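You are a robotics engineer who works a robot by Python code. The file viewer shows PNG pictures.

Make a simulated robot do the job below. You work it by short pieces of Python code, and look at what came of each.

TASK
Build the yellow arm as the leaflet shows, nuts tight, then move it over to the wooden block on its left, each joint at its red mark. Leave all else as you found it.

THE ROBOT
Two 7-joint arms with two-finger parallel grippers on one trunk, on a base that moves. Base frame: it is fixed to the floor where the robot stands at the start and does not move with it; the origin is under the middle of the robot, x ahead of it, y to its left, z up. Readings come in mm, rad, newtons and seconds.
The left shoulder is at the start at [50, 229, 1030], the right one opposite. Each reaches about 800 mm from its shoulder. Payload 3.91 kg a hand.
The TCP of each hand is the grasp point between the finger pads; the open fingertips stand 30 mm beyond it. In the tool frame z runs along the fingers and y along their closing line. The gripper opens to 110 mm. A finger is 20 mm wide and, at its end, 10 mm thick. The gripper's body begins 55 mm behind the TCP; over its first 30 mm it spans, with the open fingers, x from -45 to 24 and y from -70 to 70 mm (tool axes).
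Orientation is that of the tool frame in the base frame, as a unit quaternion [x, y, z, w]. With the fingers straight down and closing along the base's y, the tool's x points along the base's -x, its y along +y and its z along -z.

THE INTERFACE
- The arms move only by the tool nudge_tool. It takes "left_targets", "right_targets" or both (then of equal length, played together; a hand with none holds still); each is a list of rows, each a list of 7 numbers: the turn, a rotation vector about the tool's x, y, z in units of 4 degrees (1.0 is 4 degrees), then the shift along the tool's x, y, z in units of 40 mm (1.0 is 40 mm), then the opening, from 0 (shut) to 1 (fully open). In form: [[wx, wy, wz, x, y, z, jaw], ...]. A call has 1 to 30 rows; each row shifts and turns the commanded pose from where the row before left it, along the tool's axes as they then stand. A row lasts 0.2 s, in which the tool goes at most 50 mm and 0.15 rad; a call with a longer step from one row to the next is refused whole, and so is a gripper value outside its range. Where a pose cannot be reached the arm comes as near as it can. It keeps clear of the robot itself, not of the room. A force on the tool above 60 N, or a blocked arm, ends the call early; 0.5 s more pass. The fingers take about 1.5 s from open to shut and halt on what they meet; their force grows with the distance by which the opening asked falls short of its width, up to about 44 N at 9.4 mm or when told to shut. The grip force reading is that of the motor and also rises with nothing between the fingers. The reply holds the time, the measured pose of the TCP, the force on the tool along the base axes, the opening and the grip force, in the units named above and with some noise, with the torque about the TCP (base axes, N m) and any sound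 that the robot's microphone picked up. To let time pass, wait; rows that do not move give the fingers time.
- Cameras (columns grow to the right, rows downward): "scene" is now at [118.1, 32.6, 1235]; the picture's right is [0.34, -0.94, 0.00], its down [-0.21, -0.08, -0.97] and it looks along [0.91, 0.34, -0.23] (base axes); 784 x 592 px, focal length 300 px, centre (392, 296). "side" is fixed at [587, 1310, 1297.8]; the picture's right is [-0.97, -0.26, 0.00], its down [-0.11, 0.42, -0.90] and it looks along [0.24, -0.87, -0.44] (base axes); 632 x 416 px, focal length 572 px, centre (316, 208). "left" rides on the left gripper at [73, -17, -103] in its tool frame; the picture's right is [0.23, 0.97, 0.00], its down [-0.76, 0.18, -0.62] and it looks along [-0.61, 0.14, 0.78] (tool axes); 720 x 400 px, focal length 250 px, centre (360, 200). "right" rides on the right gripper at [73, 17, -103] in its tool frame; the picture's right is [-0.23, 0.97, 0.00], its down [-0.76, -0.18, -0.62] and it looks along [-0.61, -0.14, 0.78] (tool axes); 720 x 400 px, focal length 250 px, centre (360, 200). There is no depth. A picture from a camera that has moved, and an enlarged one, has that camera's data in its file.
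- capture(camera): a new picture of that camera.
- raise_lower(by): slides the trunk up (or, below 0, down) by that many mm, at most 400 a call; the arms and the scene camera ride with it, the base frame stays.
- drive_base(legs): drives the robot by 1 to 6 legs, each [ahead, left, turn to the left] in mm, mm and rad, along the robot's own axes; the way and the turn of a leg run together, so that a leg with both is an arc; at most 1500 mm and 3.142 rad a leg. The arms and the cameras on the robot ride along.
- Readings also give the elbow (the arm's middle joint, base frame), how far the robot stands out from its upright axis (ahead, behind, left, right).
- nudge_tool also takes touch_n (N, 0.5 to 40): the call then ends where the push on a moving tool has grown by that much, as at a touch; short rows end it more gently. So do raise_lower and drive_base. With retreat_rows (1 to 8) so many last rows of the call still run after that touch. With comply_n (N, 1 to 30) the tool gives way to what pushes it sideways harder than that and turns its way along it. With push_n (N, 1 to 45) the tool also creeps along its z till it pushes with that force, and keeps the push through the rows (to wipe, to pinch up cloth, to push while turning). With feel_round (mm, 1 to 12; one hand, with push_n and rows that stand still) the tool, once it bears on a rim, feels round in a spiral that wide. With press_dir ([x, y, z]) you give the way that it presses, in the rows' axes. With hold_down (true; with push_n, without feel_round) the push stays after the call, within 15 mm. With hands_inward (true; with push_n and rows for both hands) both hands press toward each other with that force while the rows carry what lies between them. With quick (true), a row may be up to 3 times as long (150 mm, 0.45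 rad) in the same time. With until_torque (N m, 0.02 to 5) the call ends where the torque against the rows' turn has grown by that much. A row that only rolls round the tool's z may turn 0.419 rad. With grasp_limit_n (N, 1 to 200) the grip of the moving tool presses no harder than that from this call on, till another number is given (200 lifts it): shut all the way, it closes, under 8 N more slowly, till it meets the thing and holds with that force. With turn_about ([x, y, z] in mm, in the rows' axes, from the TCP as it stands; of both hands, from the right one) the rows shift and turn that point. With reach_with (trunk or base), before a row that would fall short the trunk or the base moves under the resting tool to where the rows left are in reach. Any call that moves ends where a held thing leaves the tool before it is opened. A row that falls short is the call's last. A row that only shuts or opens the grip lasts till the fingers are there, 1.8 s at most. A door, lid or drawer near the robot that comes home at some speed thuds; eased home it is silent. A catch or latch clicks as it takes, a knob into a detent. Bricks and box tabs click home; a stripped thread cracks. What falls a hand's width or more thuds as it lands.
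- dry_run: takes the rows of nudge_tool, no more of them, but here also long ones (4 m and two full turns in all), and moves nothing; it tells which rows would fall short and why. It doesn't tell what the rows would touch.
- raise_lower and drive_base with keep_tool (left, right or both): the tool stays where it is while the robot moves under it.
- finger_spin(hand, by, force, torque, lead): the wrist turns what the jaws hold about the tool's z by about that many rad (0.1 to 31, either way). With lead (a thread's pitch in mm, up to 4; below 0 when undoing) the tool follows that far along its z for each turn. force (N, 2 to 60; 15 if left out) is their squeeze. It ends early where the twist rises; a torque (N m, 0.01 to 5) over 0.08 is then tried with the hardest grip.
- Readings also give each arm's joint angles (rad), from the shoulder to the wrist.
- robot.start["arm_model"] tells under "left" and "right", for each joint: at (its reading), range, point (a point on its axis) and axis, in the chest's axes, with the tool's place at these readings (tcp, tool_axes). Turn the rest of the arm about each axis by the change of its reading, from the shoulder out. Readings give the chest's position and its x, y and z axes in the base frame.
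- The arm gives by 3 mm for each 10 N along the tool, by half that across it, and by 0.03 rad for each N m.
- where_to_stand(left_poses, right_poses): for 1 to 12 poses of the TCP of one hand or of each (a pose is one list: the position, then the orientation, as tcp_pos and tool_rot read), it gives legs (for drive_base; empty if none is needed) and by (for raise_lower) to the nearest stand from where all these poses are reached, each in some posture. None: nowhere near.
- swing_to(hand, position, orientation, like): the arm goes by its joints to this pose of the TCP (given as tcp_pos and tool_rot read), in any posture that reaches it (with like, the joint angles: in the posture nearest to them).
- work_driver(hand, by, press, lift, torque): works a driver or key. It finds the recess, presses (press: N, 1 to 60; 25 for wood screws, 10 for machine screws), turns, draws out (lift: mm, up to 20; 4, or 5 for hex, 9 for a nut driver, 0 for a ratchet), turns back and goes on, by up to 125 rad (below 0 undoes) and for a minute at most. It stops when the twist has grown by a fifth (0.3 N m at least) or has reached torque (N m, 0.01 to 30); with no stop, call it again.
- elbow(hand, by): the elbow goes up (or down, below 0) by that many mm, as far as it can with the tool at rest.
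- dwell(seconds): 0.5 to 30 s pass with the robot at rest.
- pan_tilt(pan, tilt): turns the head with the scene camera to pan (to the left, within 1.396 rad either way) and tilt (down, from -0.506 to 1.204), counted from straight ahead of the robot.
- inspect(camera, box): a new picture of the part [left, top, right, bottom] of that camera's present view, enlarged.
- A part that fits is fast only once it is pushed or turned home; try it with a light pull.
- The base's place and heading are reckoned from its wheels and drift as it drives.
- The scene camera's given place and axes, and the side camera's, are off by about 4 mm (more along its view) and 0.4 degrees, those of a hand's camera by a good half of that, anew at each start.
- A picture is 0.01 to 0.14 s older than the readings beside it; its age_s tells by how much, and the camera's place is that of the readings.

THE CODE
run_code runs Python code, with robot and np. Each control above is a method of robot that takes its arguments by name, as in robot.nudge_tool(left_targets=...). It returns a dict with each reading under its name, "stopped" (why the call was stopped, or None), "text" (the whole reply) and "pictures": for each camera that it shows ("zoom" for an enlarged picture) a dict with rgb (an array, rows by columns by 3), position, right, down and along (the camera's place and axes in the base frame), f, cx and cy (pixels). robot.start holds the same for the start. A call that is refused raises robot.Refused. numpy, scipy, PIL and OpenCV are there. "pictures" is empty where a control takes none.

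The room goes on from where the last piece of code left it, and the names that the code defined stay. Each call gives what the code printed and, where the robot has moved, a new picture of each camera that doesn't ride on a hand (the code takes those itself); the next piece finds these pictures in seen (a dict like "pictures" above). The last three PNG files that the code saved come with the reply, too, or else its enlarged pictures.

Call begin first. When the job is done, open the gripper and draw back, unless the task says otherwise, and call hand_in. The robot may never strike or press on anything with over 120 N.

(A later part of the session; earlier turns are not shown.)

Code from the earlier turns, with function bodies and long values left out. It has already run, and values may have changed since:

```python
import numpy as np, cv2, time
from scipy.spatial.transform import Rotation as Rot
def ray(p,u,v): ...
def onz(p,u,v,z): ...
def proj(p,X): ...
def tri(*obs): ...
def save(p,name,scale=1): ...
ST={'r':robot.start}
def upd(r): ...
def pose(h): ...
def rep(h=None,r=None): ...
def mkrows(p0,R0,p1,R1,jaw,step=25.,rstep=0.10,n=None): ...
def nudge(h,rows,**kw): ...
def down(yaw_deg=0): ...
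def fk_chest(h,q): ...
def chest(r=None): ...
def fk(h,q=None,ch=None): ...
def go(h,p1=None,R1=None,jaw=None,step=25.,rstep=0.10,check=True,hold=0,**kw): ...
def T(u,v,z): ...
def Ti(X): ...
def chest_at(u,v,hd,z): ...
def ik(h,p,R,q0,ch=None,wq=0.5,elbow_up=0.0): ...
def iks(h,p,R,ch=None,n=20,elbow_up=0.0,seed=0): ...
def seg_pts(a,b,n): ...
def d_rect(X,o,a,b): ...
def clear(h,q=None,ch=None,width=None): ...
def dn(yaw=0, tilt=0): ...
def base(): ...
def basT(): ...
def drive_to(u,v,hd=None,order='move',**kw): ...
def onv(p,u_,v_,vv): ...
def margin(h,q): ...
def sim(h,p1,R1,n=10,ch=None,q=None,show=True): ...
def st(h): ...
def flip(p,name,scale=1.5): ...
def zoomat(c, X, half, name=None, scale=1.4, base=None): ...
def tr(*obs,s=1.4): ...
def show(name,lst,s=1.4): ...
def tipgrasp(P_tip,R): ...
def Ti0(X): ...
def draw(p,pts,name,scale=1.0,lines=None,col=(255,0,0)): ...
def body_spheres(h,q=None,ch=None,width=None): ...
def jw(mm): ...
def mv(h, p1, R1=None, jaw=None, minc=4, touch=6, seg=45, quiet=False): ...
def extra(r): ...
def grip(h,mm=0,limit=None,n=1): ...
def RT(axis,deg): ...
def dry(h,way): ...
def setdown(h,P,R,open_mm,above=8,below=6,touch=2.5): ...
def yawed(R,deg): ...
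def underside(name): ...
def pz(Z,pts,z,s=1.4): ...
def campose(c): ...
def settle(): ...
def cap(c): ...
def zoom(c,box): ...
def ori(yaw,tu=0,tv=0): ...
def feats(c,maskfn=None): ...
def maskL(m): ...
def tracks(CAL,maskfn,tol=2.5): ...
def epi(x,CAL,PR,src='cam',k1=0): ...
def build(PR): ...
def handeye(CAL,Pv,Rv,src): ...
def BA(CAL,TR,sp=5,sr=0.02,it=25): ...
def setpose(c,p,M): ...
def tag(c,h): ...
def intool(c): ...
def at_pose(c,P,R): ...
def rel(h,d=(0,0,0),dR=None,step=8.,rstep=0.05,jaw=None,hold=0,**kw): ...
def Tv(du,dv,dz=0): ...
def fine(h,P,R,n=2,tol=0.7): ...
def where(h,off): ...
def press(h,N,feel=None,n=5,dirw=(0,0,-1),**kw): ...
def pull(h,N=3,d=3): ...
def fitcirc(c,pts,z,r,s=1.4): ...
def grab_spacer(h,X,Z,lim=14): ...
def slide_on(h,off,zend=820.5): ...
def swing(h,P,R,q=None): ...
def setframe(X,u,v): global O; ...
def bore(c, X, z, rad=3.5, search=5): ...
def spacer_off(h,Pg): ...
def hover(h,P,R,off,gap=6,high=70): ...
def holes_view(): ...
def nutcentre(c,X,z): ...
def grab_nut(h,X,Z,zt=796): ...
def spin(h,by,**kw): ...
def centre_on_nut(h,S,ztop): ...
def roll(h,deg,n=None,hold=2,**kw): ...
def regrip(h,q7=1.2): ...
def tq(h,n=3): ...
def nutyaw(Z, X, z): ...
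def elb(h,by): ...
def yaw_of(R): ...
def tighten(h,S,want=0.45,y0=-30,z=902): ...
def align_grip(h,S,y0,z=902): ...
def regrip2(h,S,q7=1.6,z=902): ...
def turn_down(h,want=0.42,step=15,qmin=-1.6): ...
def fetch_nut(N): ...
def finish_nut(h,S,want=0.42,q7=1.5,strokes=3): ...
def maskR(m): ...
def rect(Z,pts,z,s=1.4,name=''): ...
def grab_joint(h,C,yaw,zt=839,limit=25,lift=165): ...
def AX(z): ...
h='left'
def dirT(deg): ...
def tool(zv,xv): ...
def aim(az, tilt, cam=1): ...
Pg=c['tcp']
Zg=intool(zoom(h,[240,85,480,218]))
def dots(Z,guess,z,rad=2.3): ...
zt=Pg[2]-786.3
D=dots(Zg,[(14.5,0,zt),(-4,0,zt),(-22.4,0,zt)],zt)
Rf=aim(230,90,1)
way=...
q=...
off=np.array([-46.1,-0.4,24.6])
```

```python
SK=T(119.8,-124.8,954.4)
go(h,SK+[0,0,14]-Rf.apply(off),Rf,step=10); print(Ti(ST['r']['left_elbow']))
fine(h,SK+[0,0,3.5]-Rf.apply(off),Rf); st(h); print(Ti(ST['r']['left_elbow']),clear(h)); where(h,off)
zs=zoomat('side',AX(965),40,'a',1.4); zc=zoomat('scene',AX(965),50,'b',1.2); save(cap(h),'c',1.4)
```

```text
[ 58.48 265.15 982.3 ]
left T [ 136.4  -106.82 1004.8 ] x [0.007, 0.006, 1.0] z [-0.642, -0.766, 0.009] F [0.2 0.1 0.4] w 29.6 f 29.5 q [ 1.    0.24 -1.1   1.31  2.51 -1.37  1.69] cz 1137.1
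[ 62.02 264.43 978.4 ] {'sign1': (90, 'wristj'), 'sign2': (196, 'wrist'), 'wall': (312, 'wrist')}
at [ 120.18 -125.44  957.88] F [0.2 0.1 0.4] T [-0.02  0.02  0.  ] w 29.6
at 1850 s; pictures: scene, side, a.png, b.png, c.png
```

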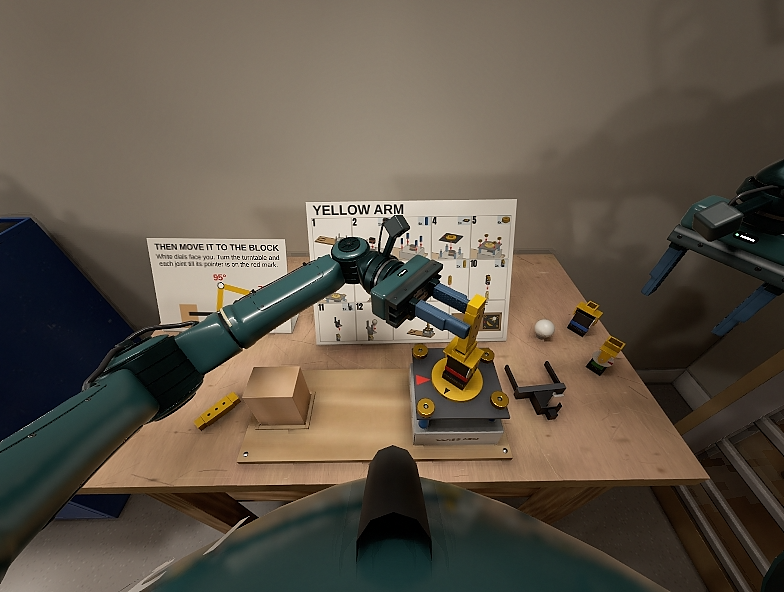

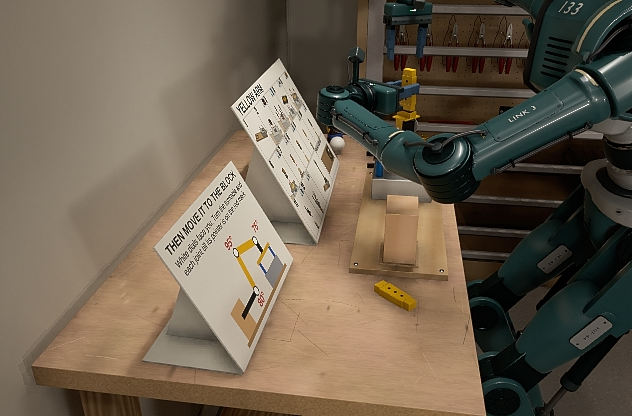

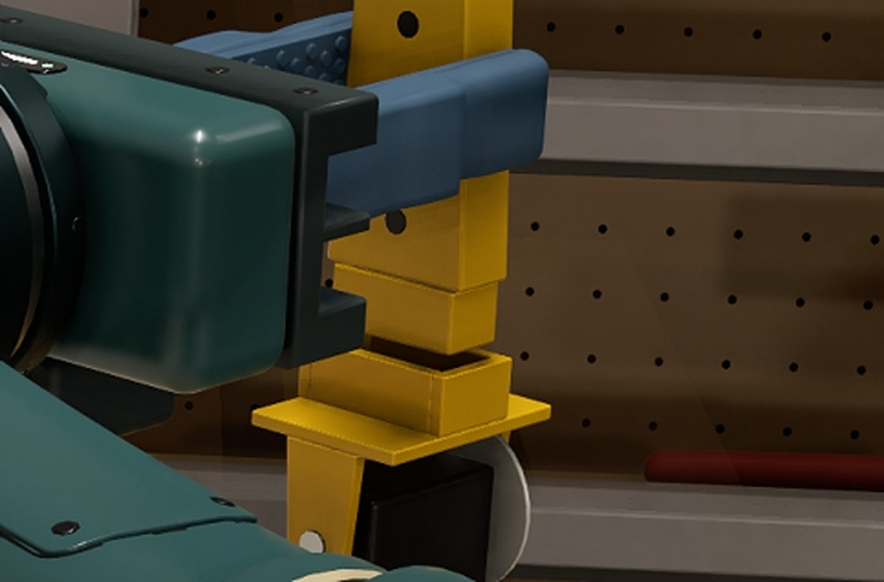

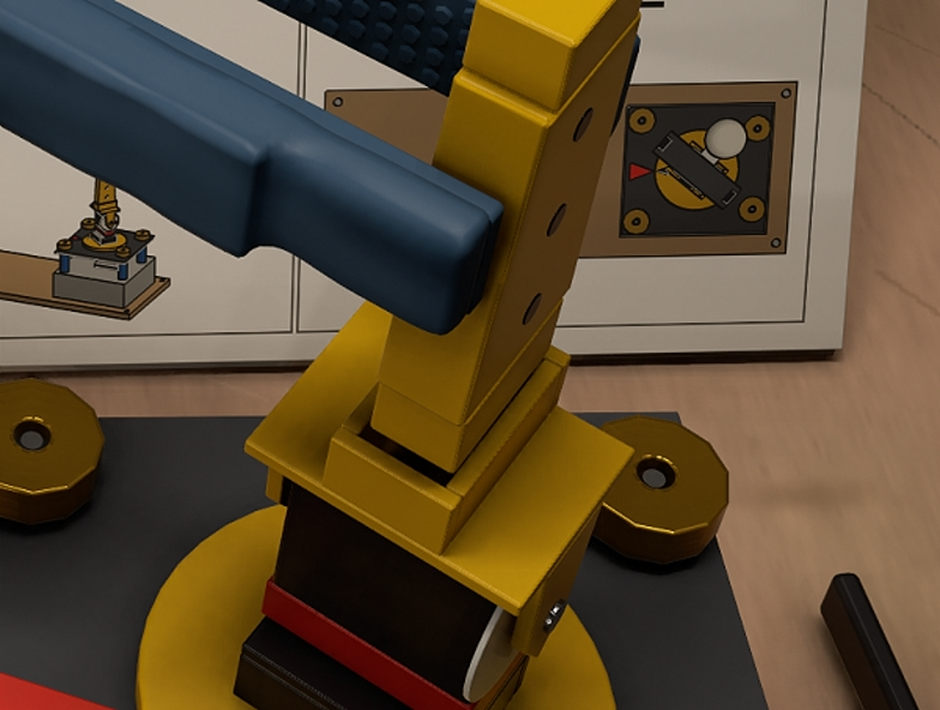

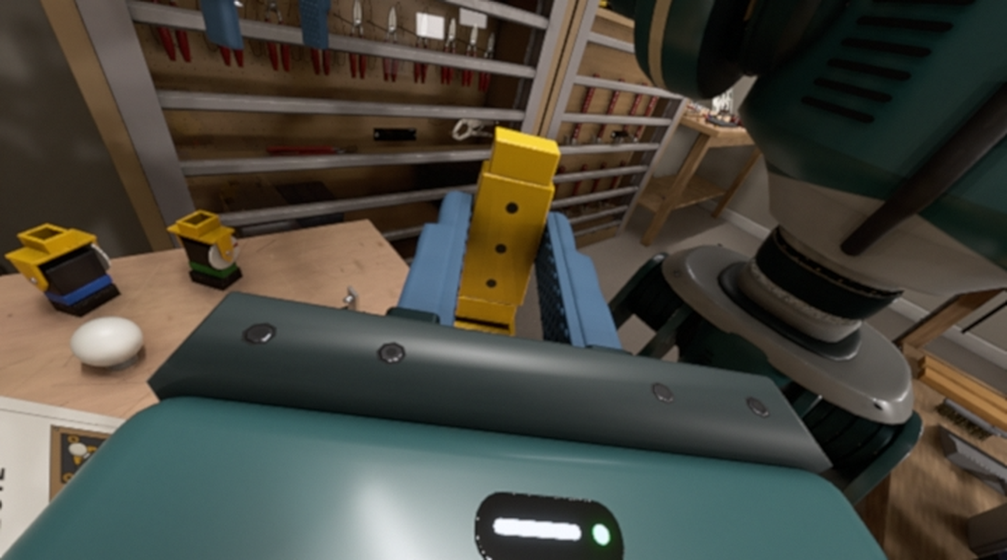

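```python
def t2(za,pa,zb,pb,sa=1.4,sb=1.2):
    X,e=tri((za,pa[0]/sa,pa[1]/sa),(zb,pb[0]/sb,pb[1]/sb)); return X
def hv(d): return np.round([d@dirT(140),d@dirT(50),d[2]],2)
l1=t2(zs,(449,354),zc,(371,426)); l2_=t2(zs,(494,342),zc,(453,473)); s1=t2(zs,(443,377),zc,(332,436)); s2=t2(zs,(511,358),zc,(456,505))
print(hv(l1-SK),hv(l2_-SK),hv(s1-SK),hv(s2-SK)); print('diff',hv((l1+l2_-s1-s2)/2))
```

```text
[11.09  7.12  0.44] [10.76 -6.5   0.22] [13.84 11.61 -2.72] [13.21 -8.97 -2.86]
diff [-2.6  -1.01  3.12]
at 1850 s; pictures: none, as the robot has not moved
```

```python
rel(h,dirT(50)*1.0-dirT(140)*0.4,hold=1); where(h,off)
r=rel(h,[0,0,-18],step=1.5,touch_n=4); X=where(h,off)
zs=zoomat('side',AX(965),40,'a',1.4); zc=zoomat('scene',AX(965),50,'b',1.2)
```

```text
at [ 120.23 -125.1   957.88] F [-0.6  0.5 -0.6] T [-0.01 -0.01  0.  ] w 29.6
  >> stopped in row 12 (left hand): the force on the tool changed by as much as was asked; the commanded pose now lies on the row's line, as far along as the tool got
at [ 119.81 -124.52  943.5 ] F [0.6 0.9 0.6] T [-0.04  0.03  0.  ] w 29.6
at 1854 s; pictures: scene, side, a.png, b.png
```

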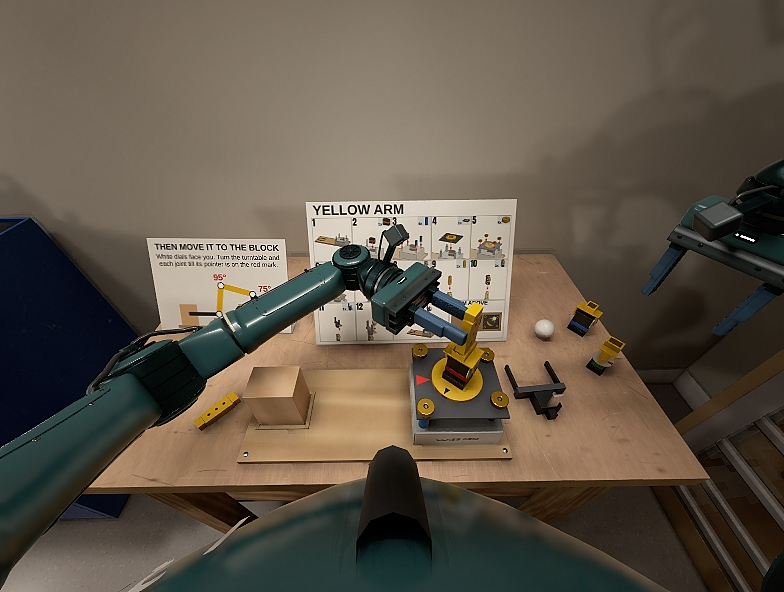

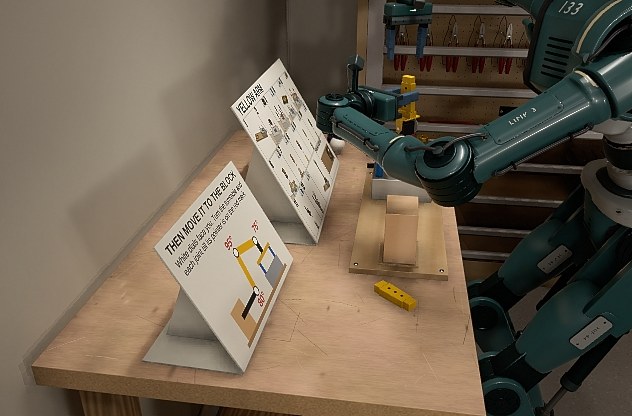

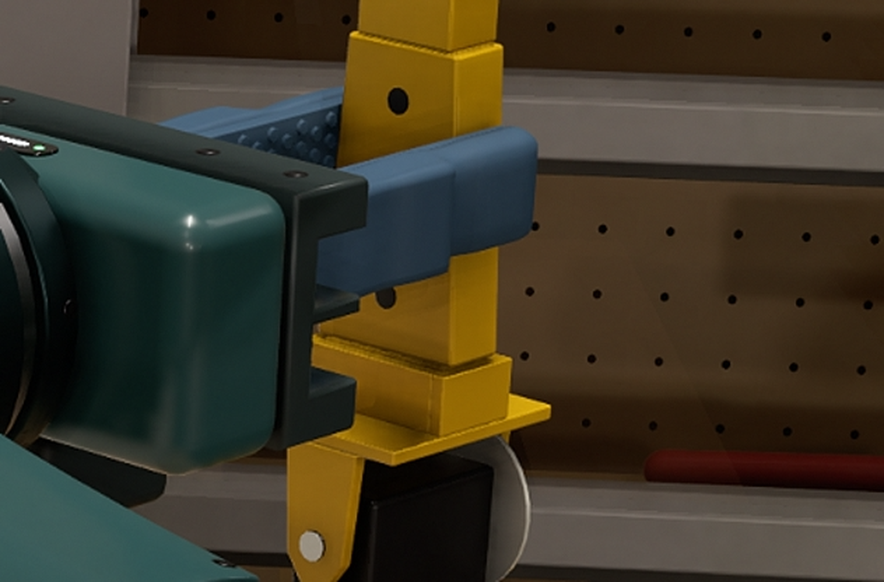

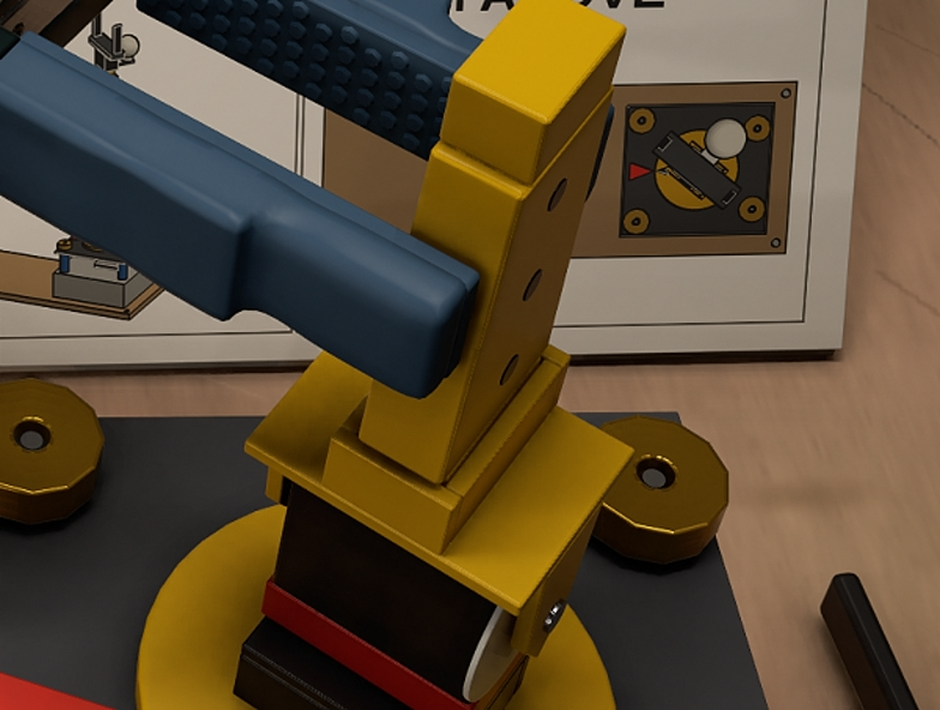

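```python
r=press(h,10,n=5); where(h,off)
zs=zoomat('side',AX(965),40,'a',1.4)
```

```text
>> heard: snap
at [ 119.94 -125.15  943.13] F [-0.2 -0.4  9.3] T [-0.08  0.06 -0.03] w 29.6
at 1855 s; pictures: scene, side, a.png
```

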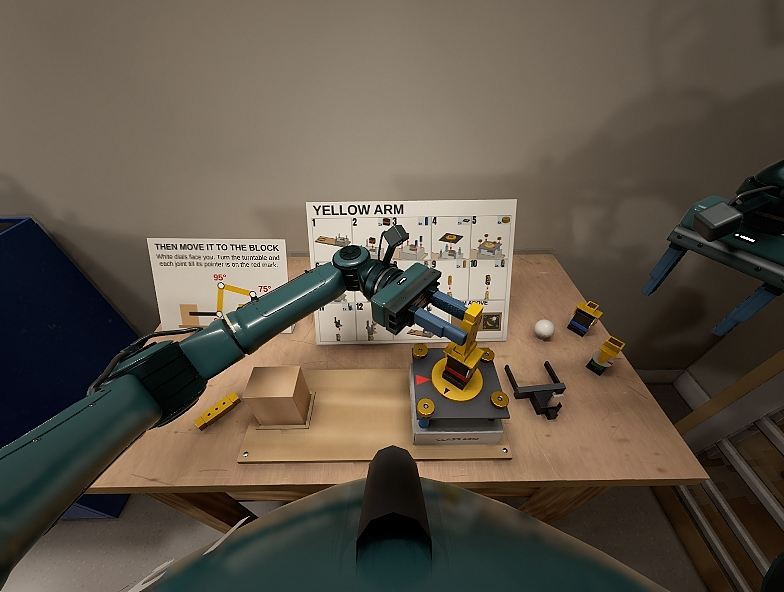

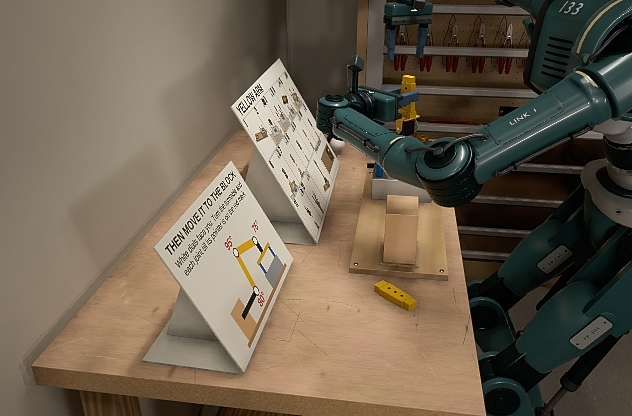

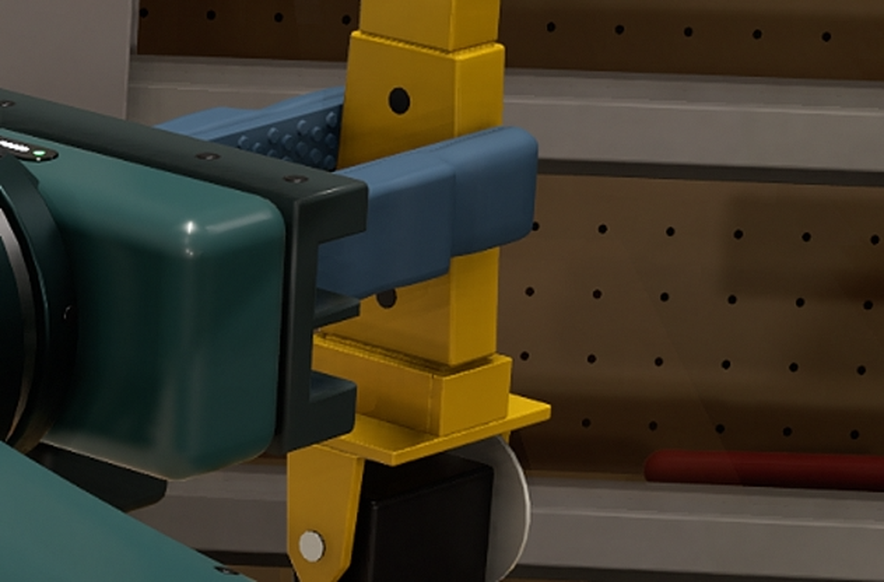

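```python
def unload(h):
    for i in range(4):
        settle(); F=np.array(ST['r'][h+'_contact_force'])
        if F[2]<1.5: break
        rel(h,[0,0,min(2.0,F[2]*0.14)],hold=2)
    print('F',F)
unload(h); pull(h,3,3); where(h,off)
nudge(h,[[0,0,0,0,0,0,jw(52)]]*3)
r=rel(h,dirT(50)*25,step=8,touch_n=4); r=rel(h,[0,0,85],step=15,touch_n=5); st(h); print(clear(h))
zc=zoomat('scene',AX(985),70,'b',1.2)
```

```text
F [ 1.3 -0.6  3.2]
  >> stopped in row 6 (left hand): the force on the tool changed by as much as was asked; the commanded pose now lies on the row's line, as far along as the tool got
pull: stopped 0.2
at [ 120.05 -125.25  943.61] F [-0.3  0.9 -0.8] T [-0.1  -0.05 -0.02] w 29.6
left T [ 153.86  -86.83 1076.6 ] x [0.003, 0.003, 1.0] z [-0.639, -0.769, 0.004] F [ 0.4 -0.1  0.6] w 51.7 f 0.0 q [ 1.08  0.25 -0.98  1.33  2.51 -1.42  1.85] cz 1137.3
{'sign1': (111, 'wristj'), 'sign2': (199, 'wristj'), 'wall': (296, 'wrist')}
at 1868 s; pictures: scene, side, b.png
```

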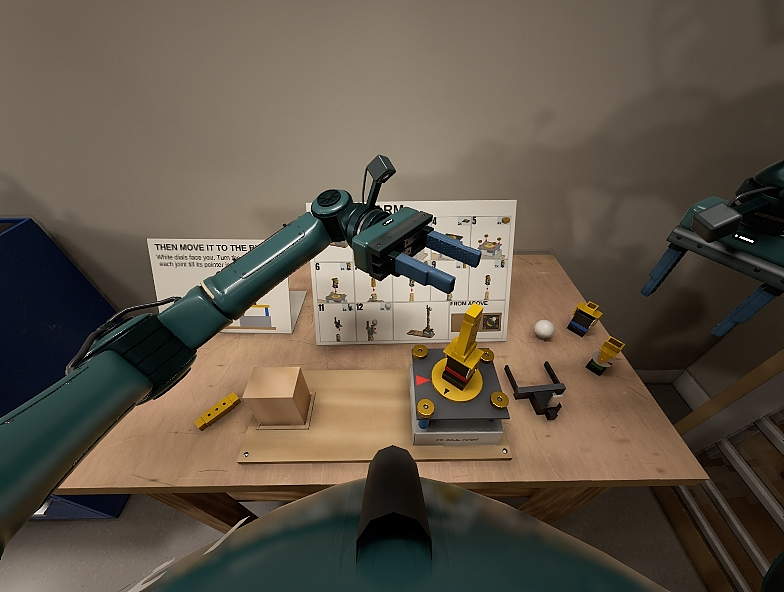

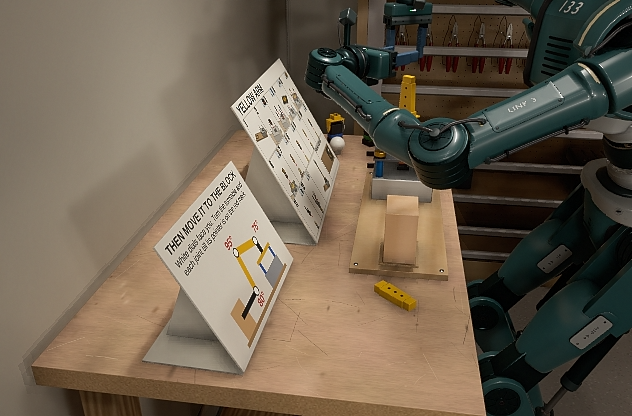

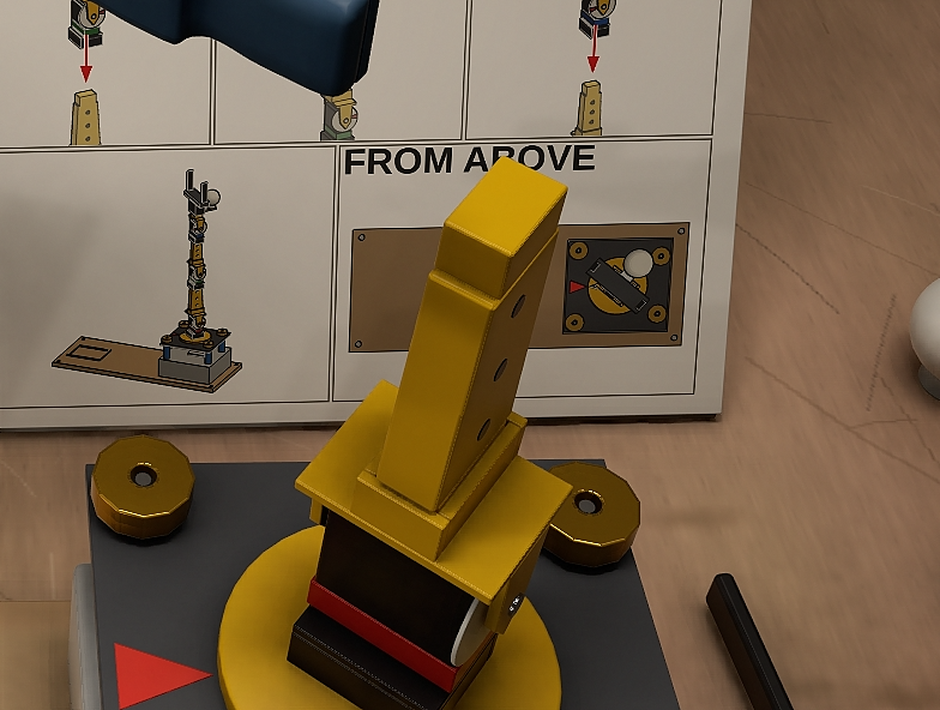

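```python
for P,R in [(T(155,-20,1090),aim(230,45,1)),(T(140,80,1060),dn(30)),(T(60,300,1000),dn(0)),(T(-10,360,1000),dn(0))]:
    r=go('left',P,R); assert not r['stopped']
st('left')
h='right'
go(h,T(190,-446,1000),dn(-140),jaw=jw(72)); go(h,T(208,-448,900),dn(-140),hold=2); print(clear(h))
Zg_a=zoomat(h,T(208,-448,835),100,'b'); st(h)
```

```text
left T [ -8.41 360.63 999.6 ] x [-1.0, 0.005, -0.0] z [0.0, 0.004, -1.0] F [-0.1  1.   0.2] w 51.7 f 0.0 q [ 1.52  1.83 -1.28  2.42  1.76 -1.72  0.6 ] cz 1134.2
{'sign1': (157, 'cam'), 'sign2': (610, 'cam'), 'wall': (301, 'cam')}
right T [ 208.43 -448.49  899.1 ] x [0.771, 0.637, -0.002] z [-0.002, -0.001, -1.0] F [-0.6  0.1  0.6] w 72.3 f 0.1 q [ 1.75  1.2  -1.94  1.58 -1.5   1.38 -0.34] cz 1130.7
at 1881 s; pictures: scene, side, b.png
```

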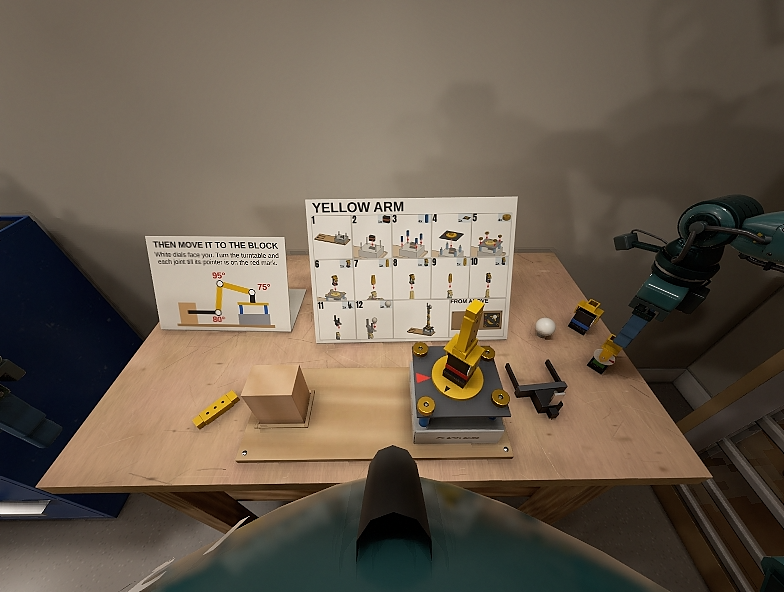

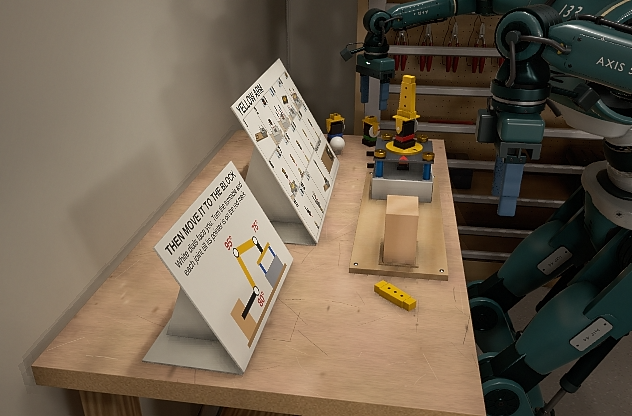

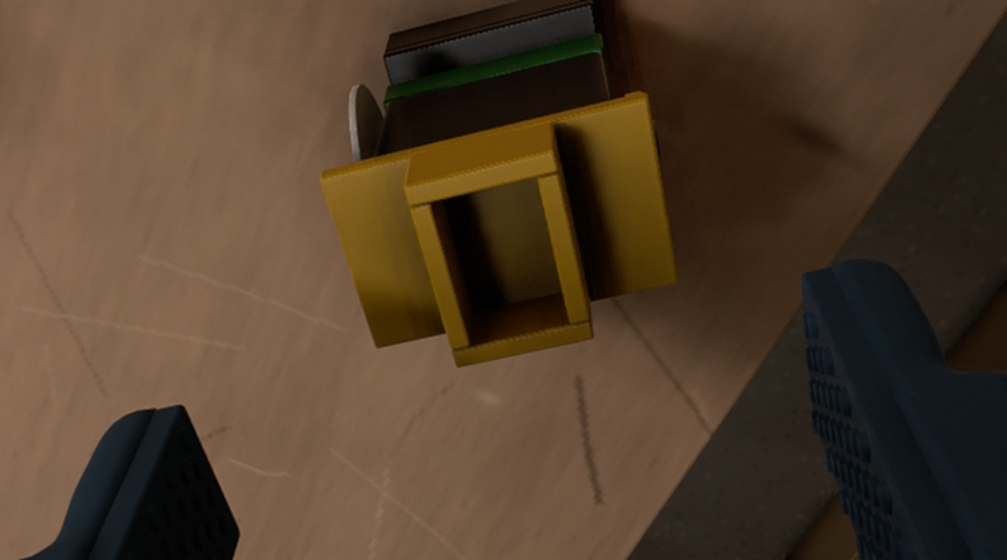

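```python
gc,ga=rect(Zg_a,[(405,191),(556,155),(592,338),(457,366)],840,name='sock')
gc2,ga2=rect(Zg_a,[(321,178),(646,97),(676,283),(378,348)],827,name='yoke')
Pg=grab_joint(h,(gc+gc2)/2,(ga+ga2)/2-180)
Zh=intool(zoom(h,[290,80,430,158])); save(Zh,'a',1.4)
R=dn(-40.1)
print(dry(h,[(T(170,-330,1150),dn(-90)),(AX(1150),R),(AX(1090),R)]))
```

```text
sock centre [ 211.47 -445.83  840.  ] len [20.19 26.17 19.68 26.  ] ang [ -49.89 -140.87  129.62   40.25] mean 39.77
yoke centre [ 211.27 -445.86  827.  ] len [46.19 27.19 46.07 26.83] ang [ -49.54 -140.11  130.01   40.14] mean 40.15
grip 46.4 25.2 F [-0.4, -0.1, -0.6] None
grasp at [ 211.82 -444.6   840.2 ]
right T [ 211.26 -444.09 1006.2 ] x [0.768, 0.64, 0.004] z [0.0, 0.006, -1.0] F [ 0.1  0.5 -0.6] w 46.4 f 25.3 q [ 1.92  1.19 -1.83  1.55 -1.44  1.64 -0.34] cz 1133.4
every row is in reach
at 1890 s; pictures: scene, side, a.png
```

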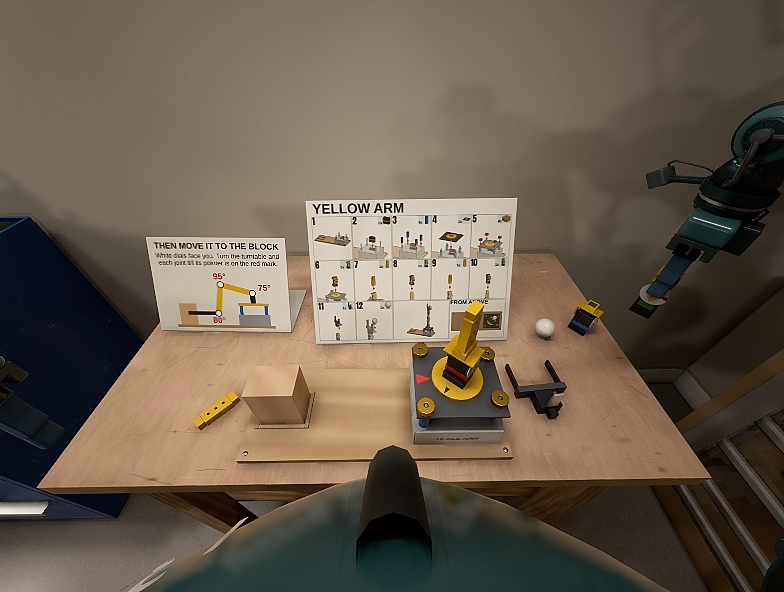

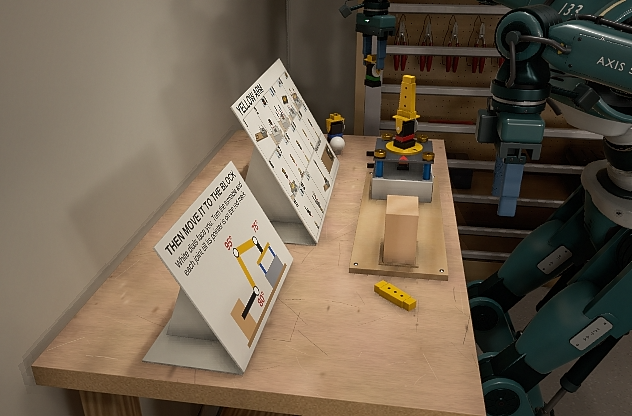

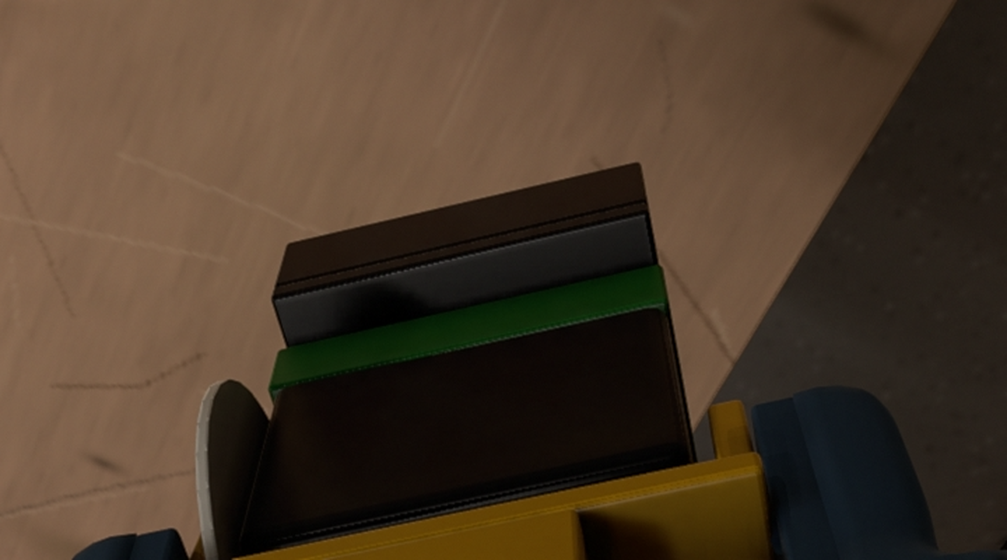

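```python
e=pz(Zh,[(288,243),(640,162)],80.2); print(e)
def lift(by,**kw):
    r=upd(robot.raise_lower(by=by,**kw)); extra(r); print('chest',r['chest position'][2],r['stopped']); return r
lift(100)
off=np.array([e[:,0].mean()-14.5,0.1,80.2]); print(off)
go(h,T(170,-330,1150),dn(-90))
hover(h,T(119.8,-125,1026.3),R,off,gap=4,high=40); where(h,off)
zs=zoomat('side',AX(1035),40,'a',1.4); zc=zoomat('scene',AX(1030),55,'b',1.2); Zw=zoom(h,[290,70,430,148]); save(Zw,'c',1.4)
```

```text
[[ 13.91 -17.91  80.2 ]
 [ 13.88  18.64  80.2 ]]
chest 1231.9 None
[-0.6  0.1 80.2]
right T [ 119.4  -124.65 1109.5 ] x [-0.762, 0.647, -0.009] z [0.006, -0.007, -1.0] F [-0.4  0.1 -0.3] w 46.4 f 25.3 q [ 1.88  0.63 -1.68  2.04 -1.32  1.53 -1.04] cz 1230.9
at [ 119.98 -125.91 1029.01] F [-0.4  0.1 -0.3] T [0.01 0.01 0.  ] w 46.4
at 1898 s; pictures: scene, side, a.png, b.png, c.png
```

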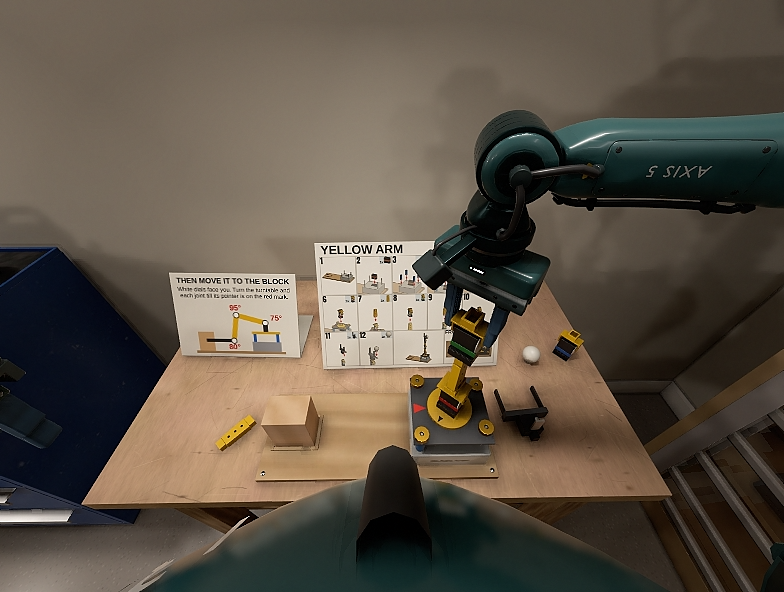

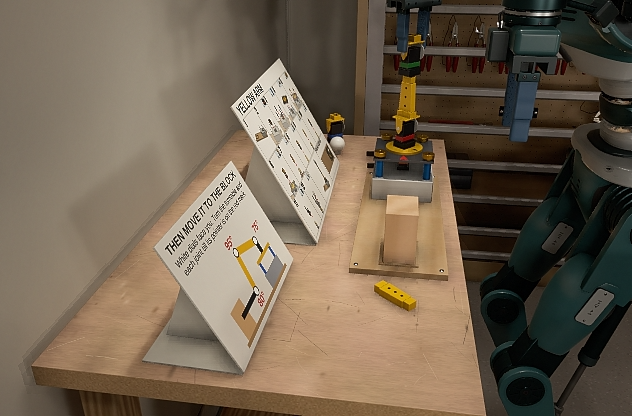

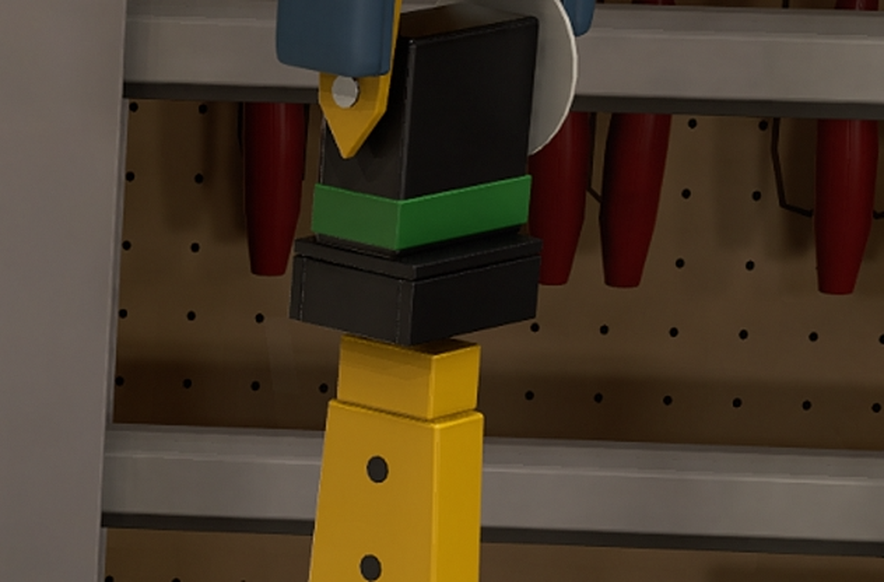

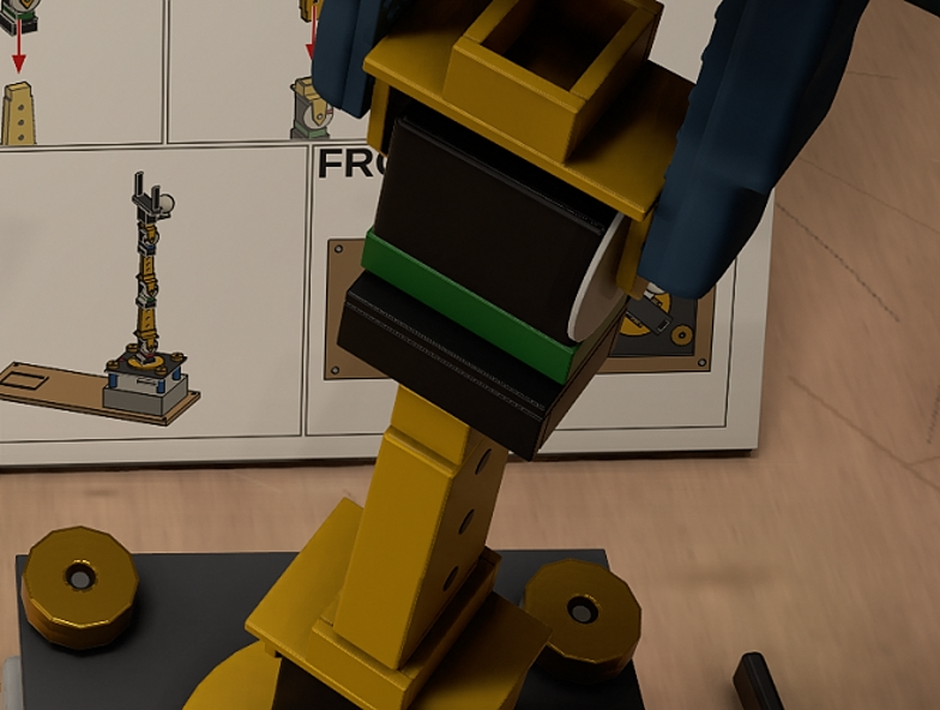

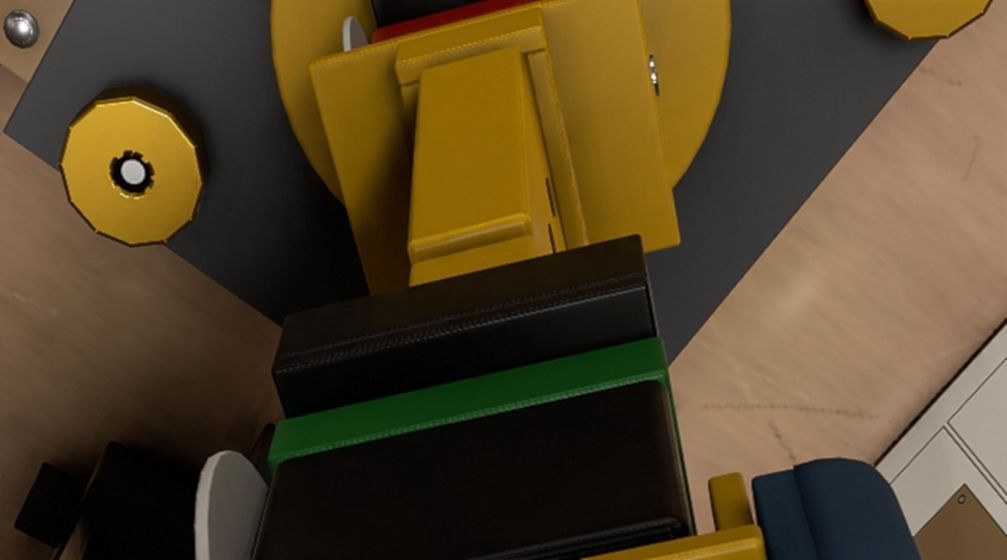

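```python
Zh=intool(Zw); zd=Zw['tcp'][2]-1014.5
Pp=pz(Zh,[(412,263),(531,235)],zd); print(Pp); Pb_=pz(Zh,[(288,316),(640,235)],80.2); print(Pb_)
dy=Pp[:,1].mean()-Pb_[:,1].mean(); print('dy',dy,'dx',Pp[:,0].mean()-11.25-(Pb_[:,0].mean()-14.5))
b1=t2(zs,(410,345),zc,(337,346)); b2=t2(zs,(536,316),zc,(530,461)); n1=t2(zs,(431,420),zc,(391,427)); n2=t2(zs,(476,409),zc,(461,462))
print('diff',hv((b1+b2-n1-n2)/2),hv(b1-b2),hv(n1-n2))
```

```text
[[11.69 -6.01 94.71]
 [11.72  7.21 94.71]]
[[ 13.8  -17.95  80.2 ]
 [ 13.77  18.62  80.2 ]]
dy 0.26761595521081816 dx 1.1725605824585372
diff [ 3.12 -0.21 16.17] [ 0.56 36.77  0.11] [ 0.81 13.3  -0.17]
at 1898 s; pictures: none, as the robot has not moved
```

```python
r=rel(h,[0,0,-19],step=1.5,touch_n=4); X=where(h,off); snapped='snap' in r['text']
if X[2]<1018 and not snapped:
    r=press(h,10,n=5); where(h,off)
zs=zoomat('side',AX(1035),40,'a',1.4)
```

```text
>> stopped in row 13 (right hand): the force on the tool changed by as much as was asked; the commanded pose now lies on the row's line, as far along as the tool got
at [ 120.62 -125.36 1012.96] F [ 0.1  0.  -0.5] T [-0.01  0.02  0.  ] w 46.4
  >> heard: snap
at [ 120.84 -125.37 1013.17] F [ 1.3 -0.7  8.8] T [-0.09  0.12  0.01] w 46.4
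at 1903 s; pictures: scene, side, a.png
```

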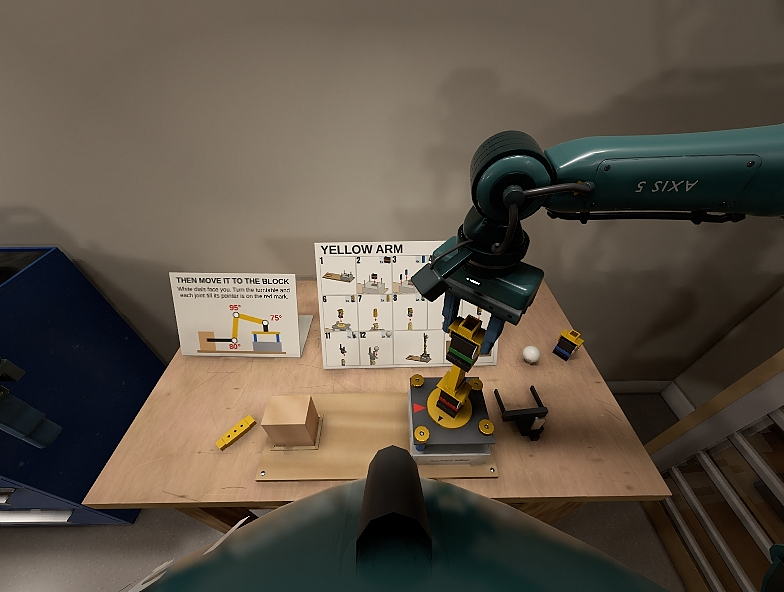

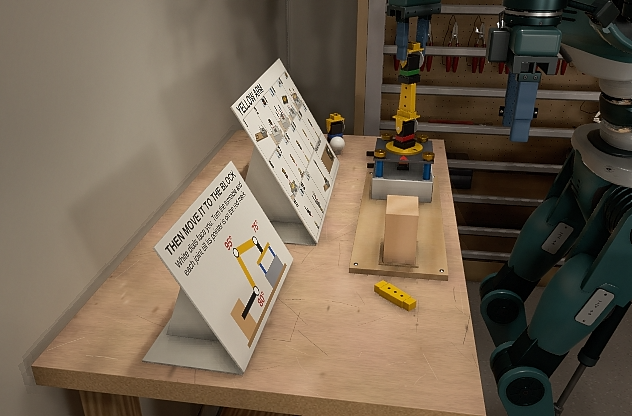

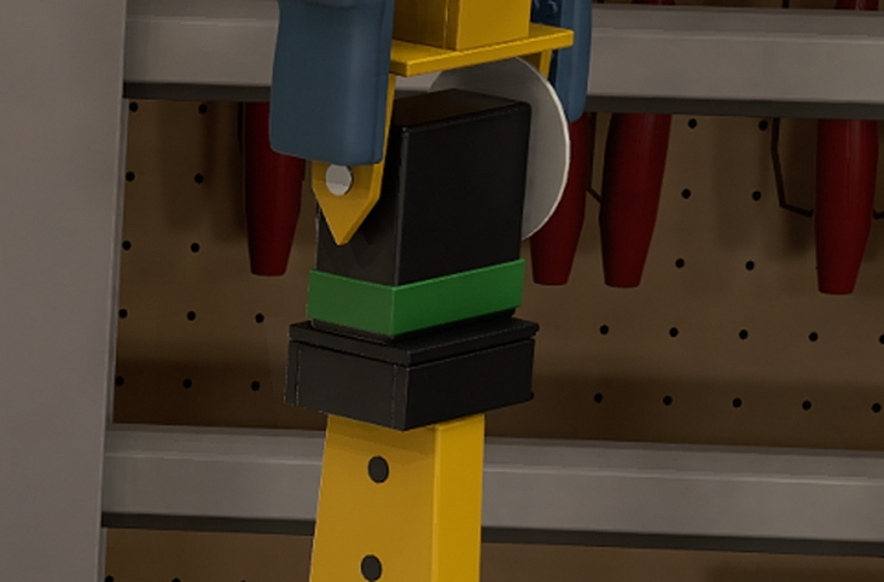

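```python
rel(h,[0,0,2.4],step=1,hold=2); settle(); where(h,off); pull(h,3,4); where(h,off)
nudge(h,[[0,0,0,0,0,0,jw(72)]]*3); rel(h,[0,0,60],step=10,touch_n=4); settle()
Zr=zoomat(h,AX(1090),100,'a'); st(h)
```

```text
at [ 120.92 -125.38 1013.16] F [-0.2 -0.3  4.5] T [-0.09  0.08 -0.01] w 46.4
  >> stopped in row 8 (right hand): the force on the tool changed by as much as was asked; the commanded pose now lies on the row's line, as far along as the tool got
pull: stopped 0.0
at [ 120.89 -125.5  1013.2 ] F [-0.5  1.   0.1] T [-0.01  0.01 -0.01] w 46.4
right T [ 120.94 -125.24 1154.5 ] x [-0.762, 0.647, -0.009] z [0.006, -0.007, -1.0] F [ 0.9 -0.2  0.1] w 72.1 f 0.0 q [ 1.96  0.62 -1.62  2.   -1.22  1.61 -1.06] cz 1229.9
at 1911 s; pictures: scene, side, a.png
```

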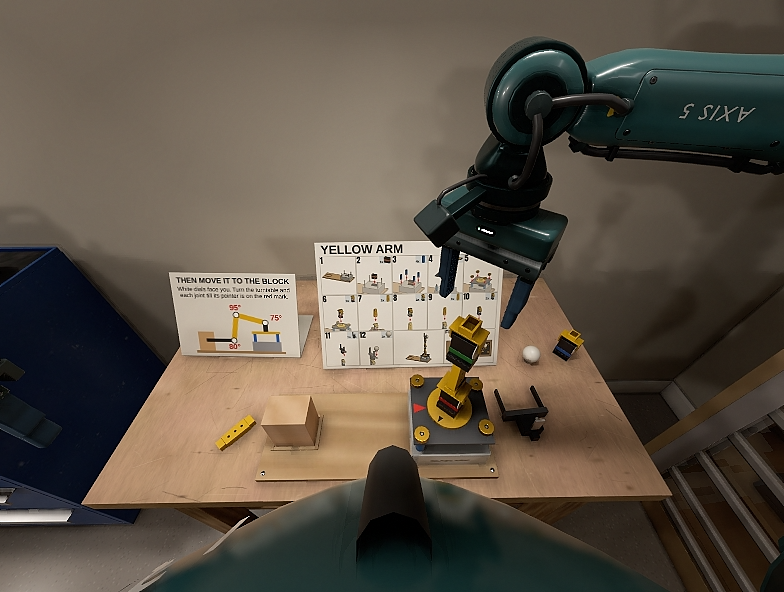

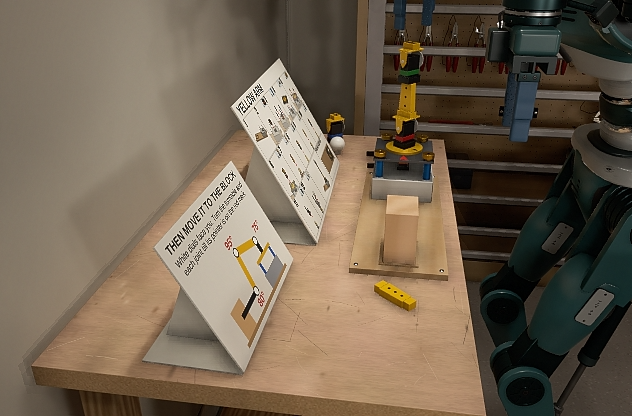

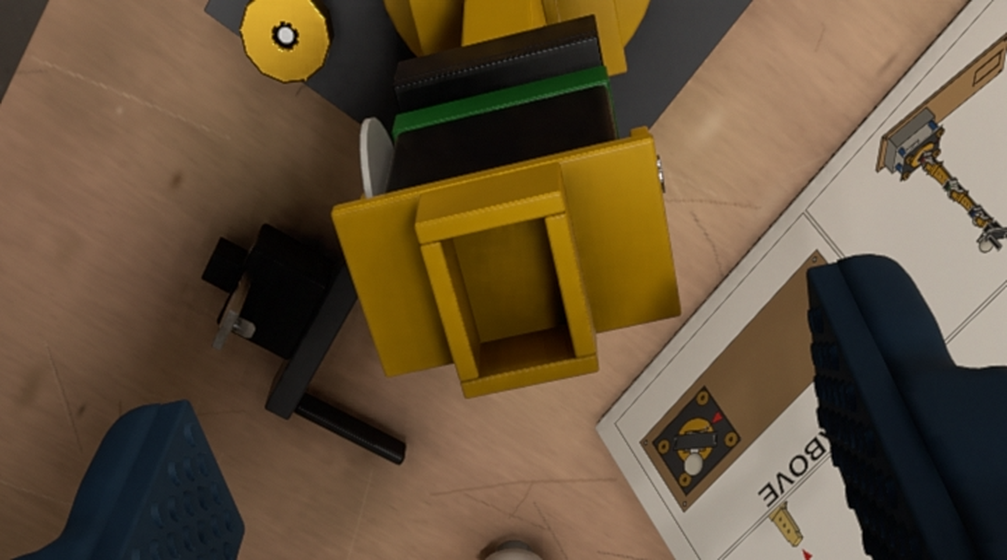

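```python
sc2,sa2=rect(Zr,[(416,226),(563,192),(598,371),(465,398)],1093.6,name='sock')
go('right',T(160,-400,1160),dn(-60))
h='left'
go(h,T(100,310,1000),dn(-41),jaw=jw(44)); go(h,T(121.5,296.4,850),dn(-41),hold=2)
Zl=zoomat(h,T(121.5,296.4,774),130,'a'); st(h)
```

```text
sock centre [ 121.14 -125.8  1093.6 ] len [20.19 26.95 19.95 26.81] ang [  50.05  -41.1  -130.32  139.4 ] mean 49.46
left T [121.99 297.44 851.1 ] x [-0.756, 0.655, -0.001] z [0.003, 0.003, -1.0] F [0.1 0.3 0.2] w 44.9 f 0.1 q [ 1.08  1.16 -1.63  1.9   1.2  -1.17  0.11] cz 1231.9
at 1918 s; pictures: scene, side, a.png
```

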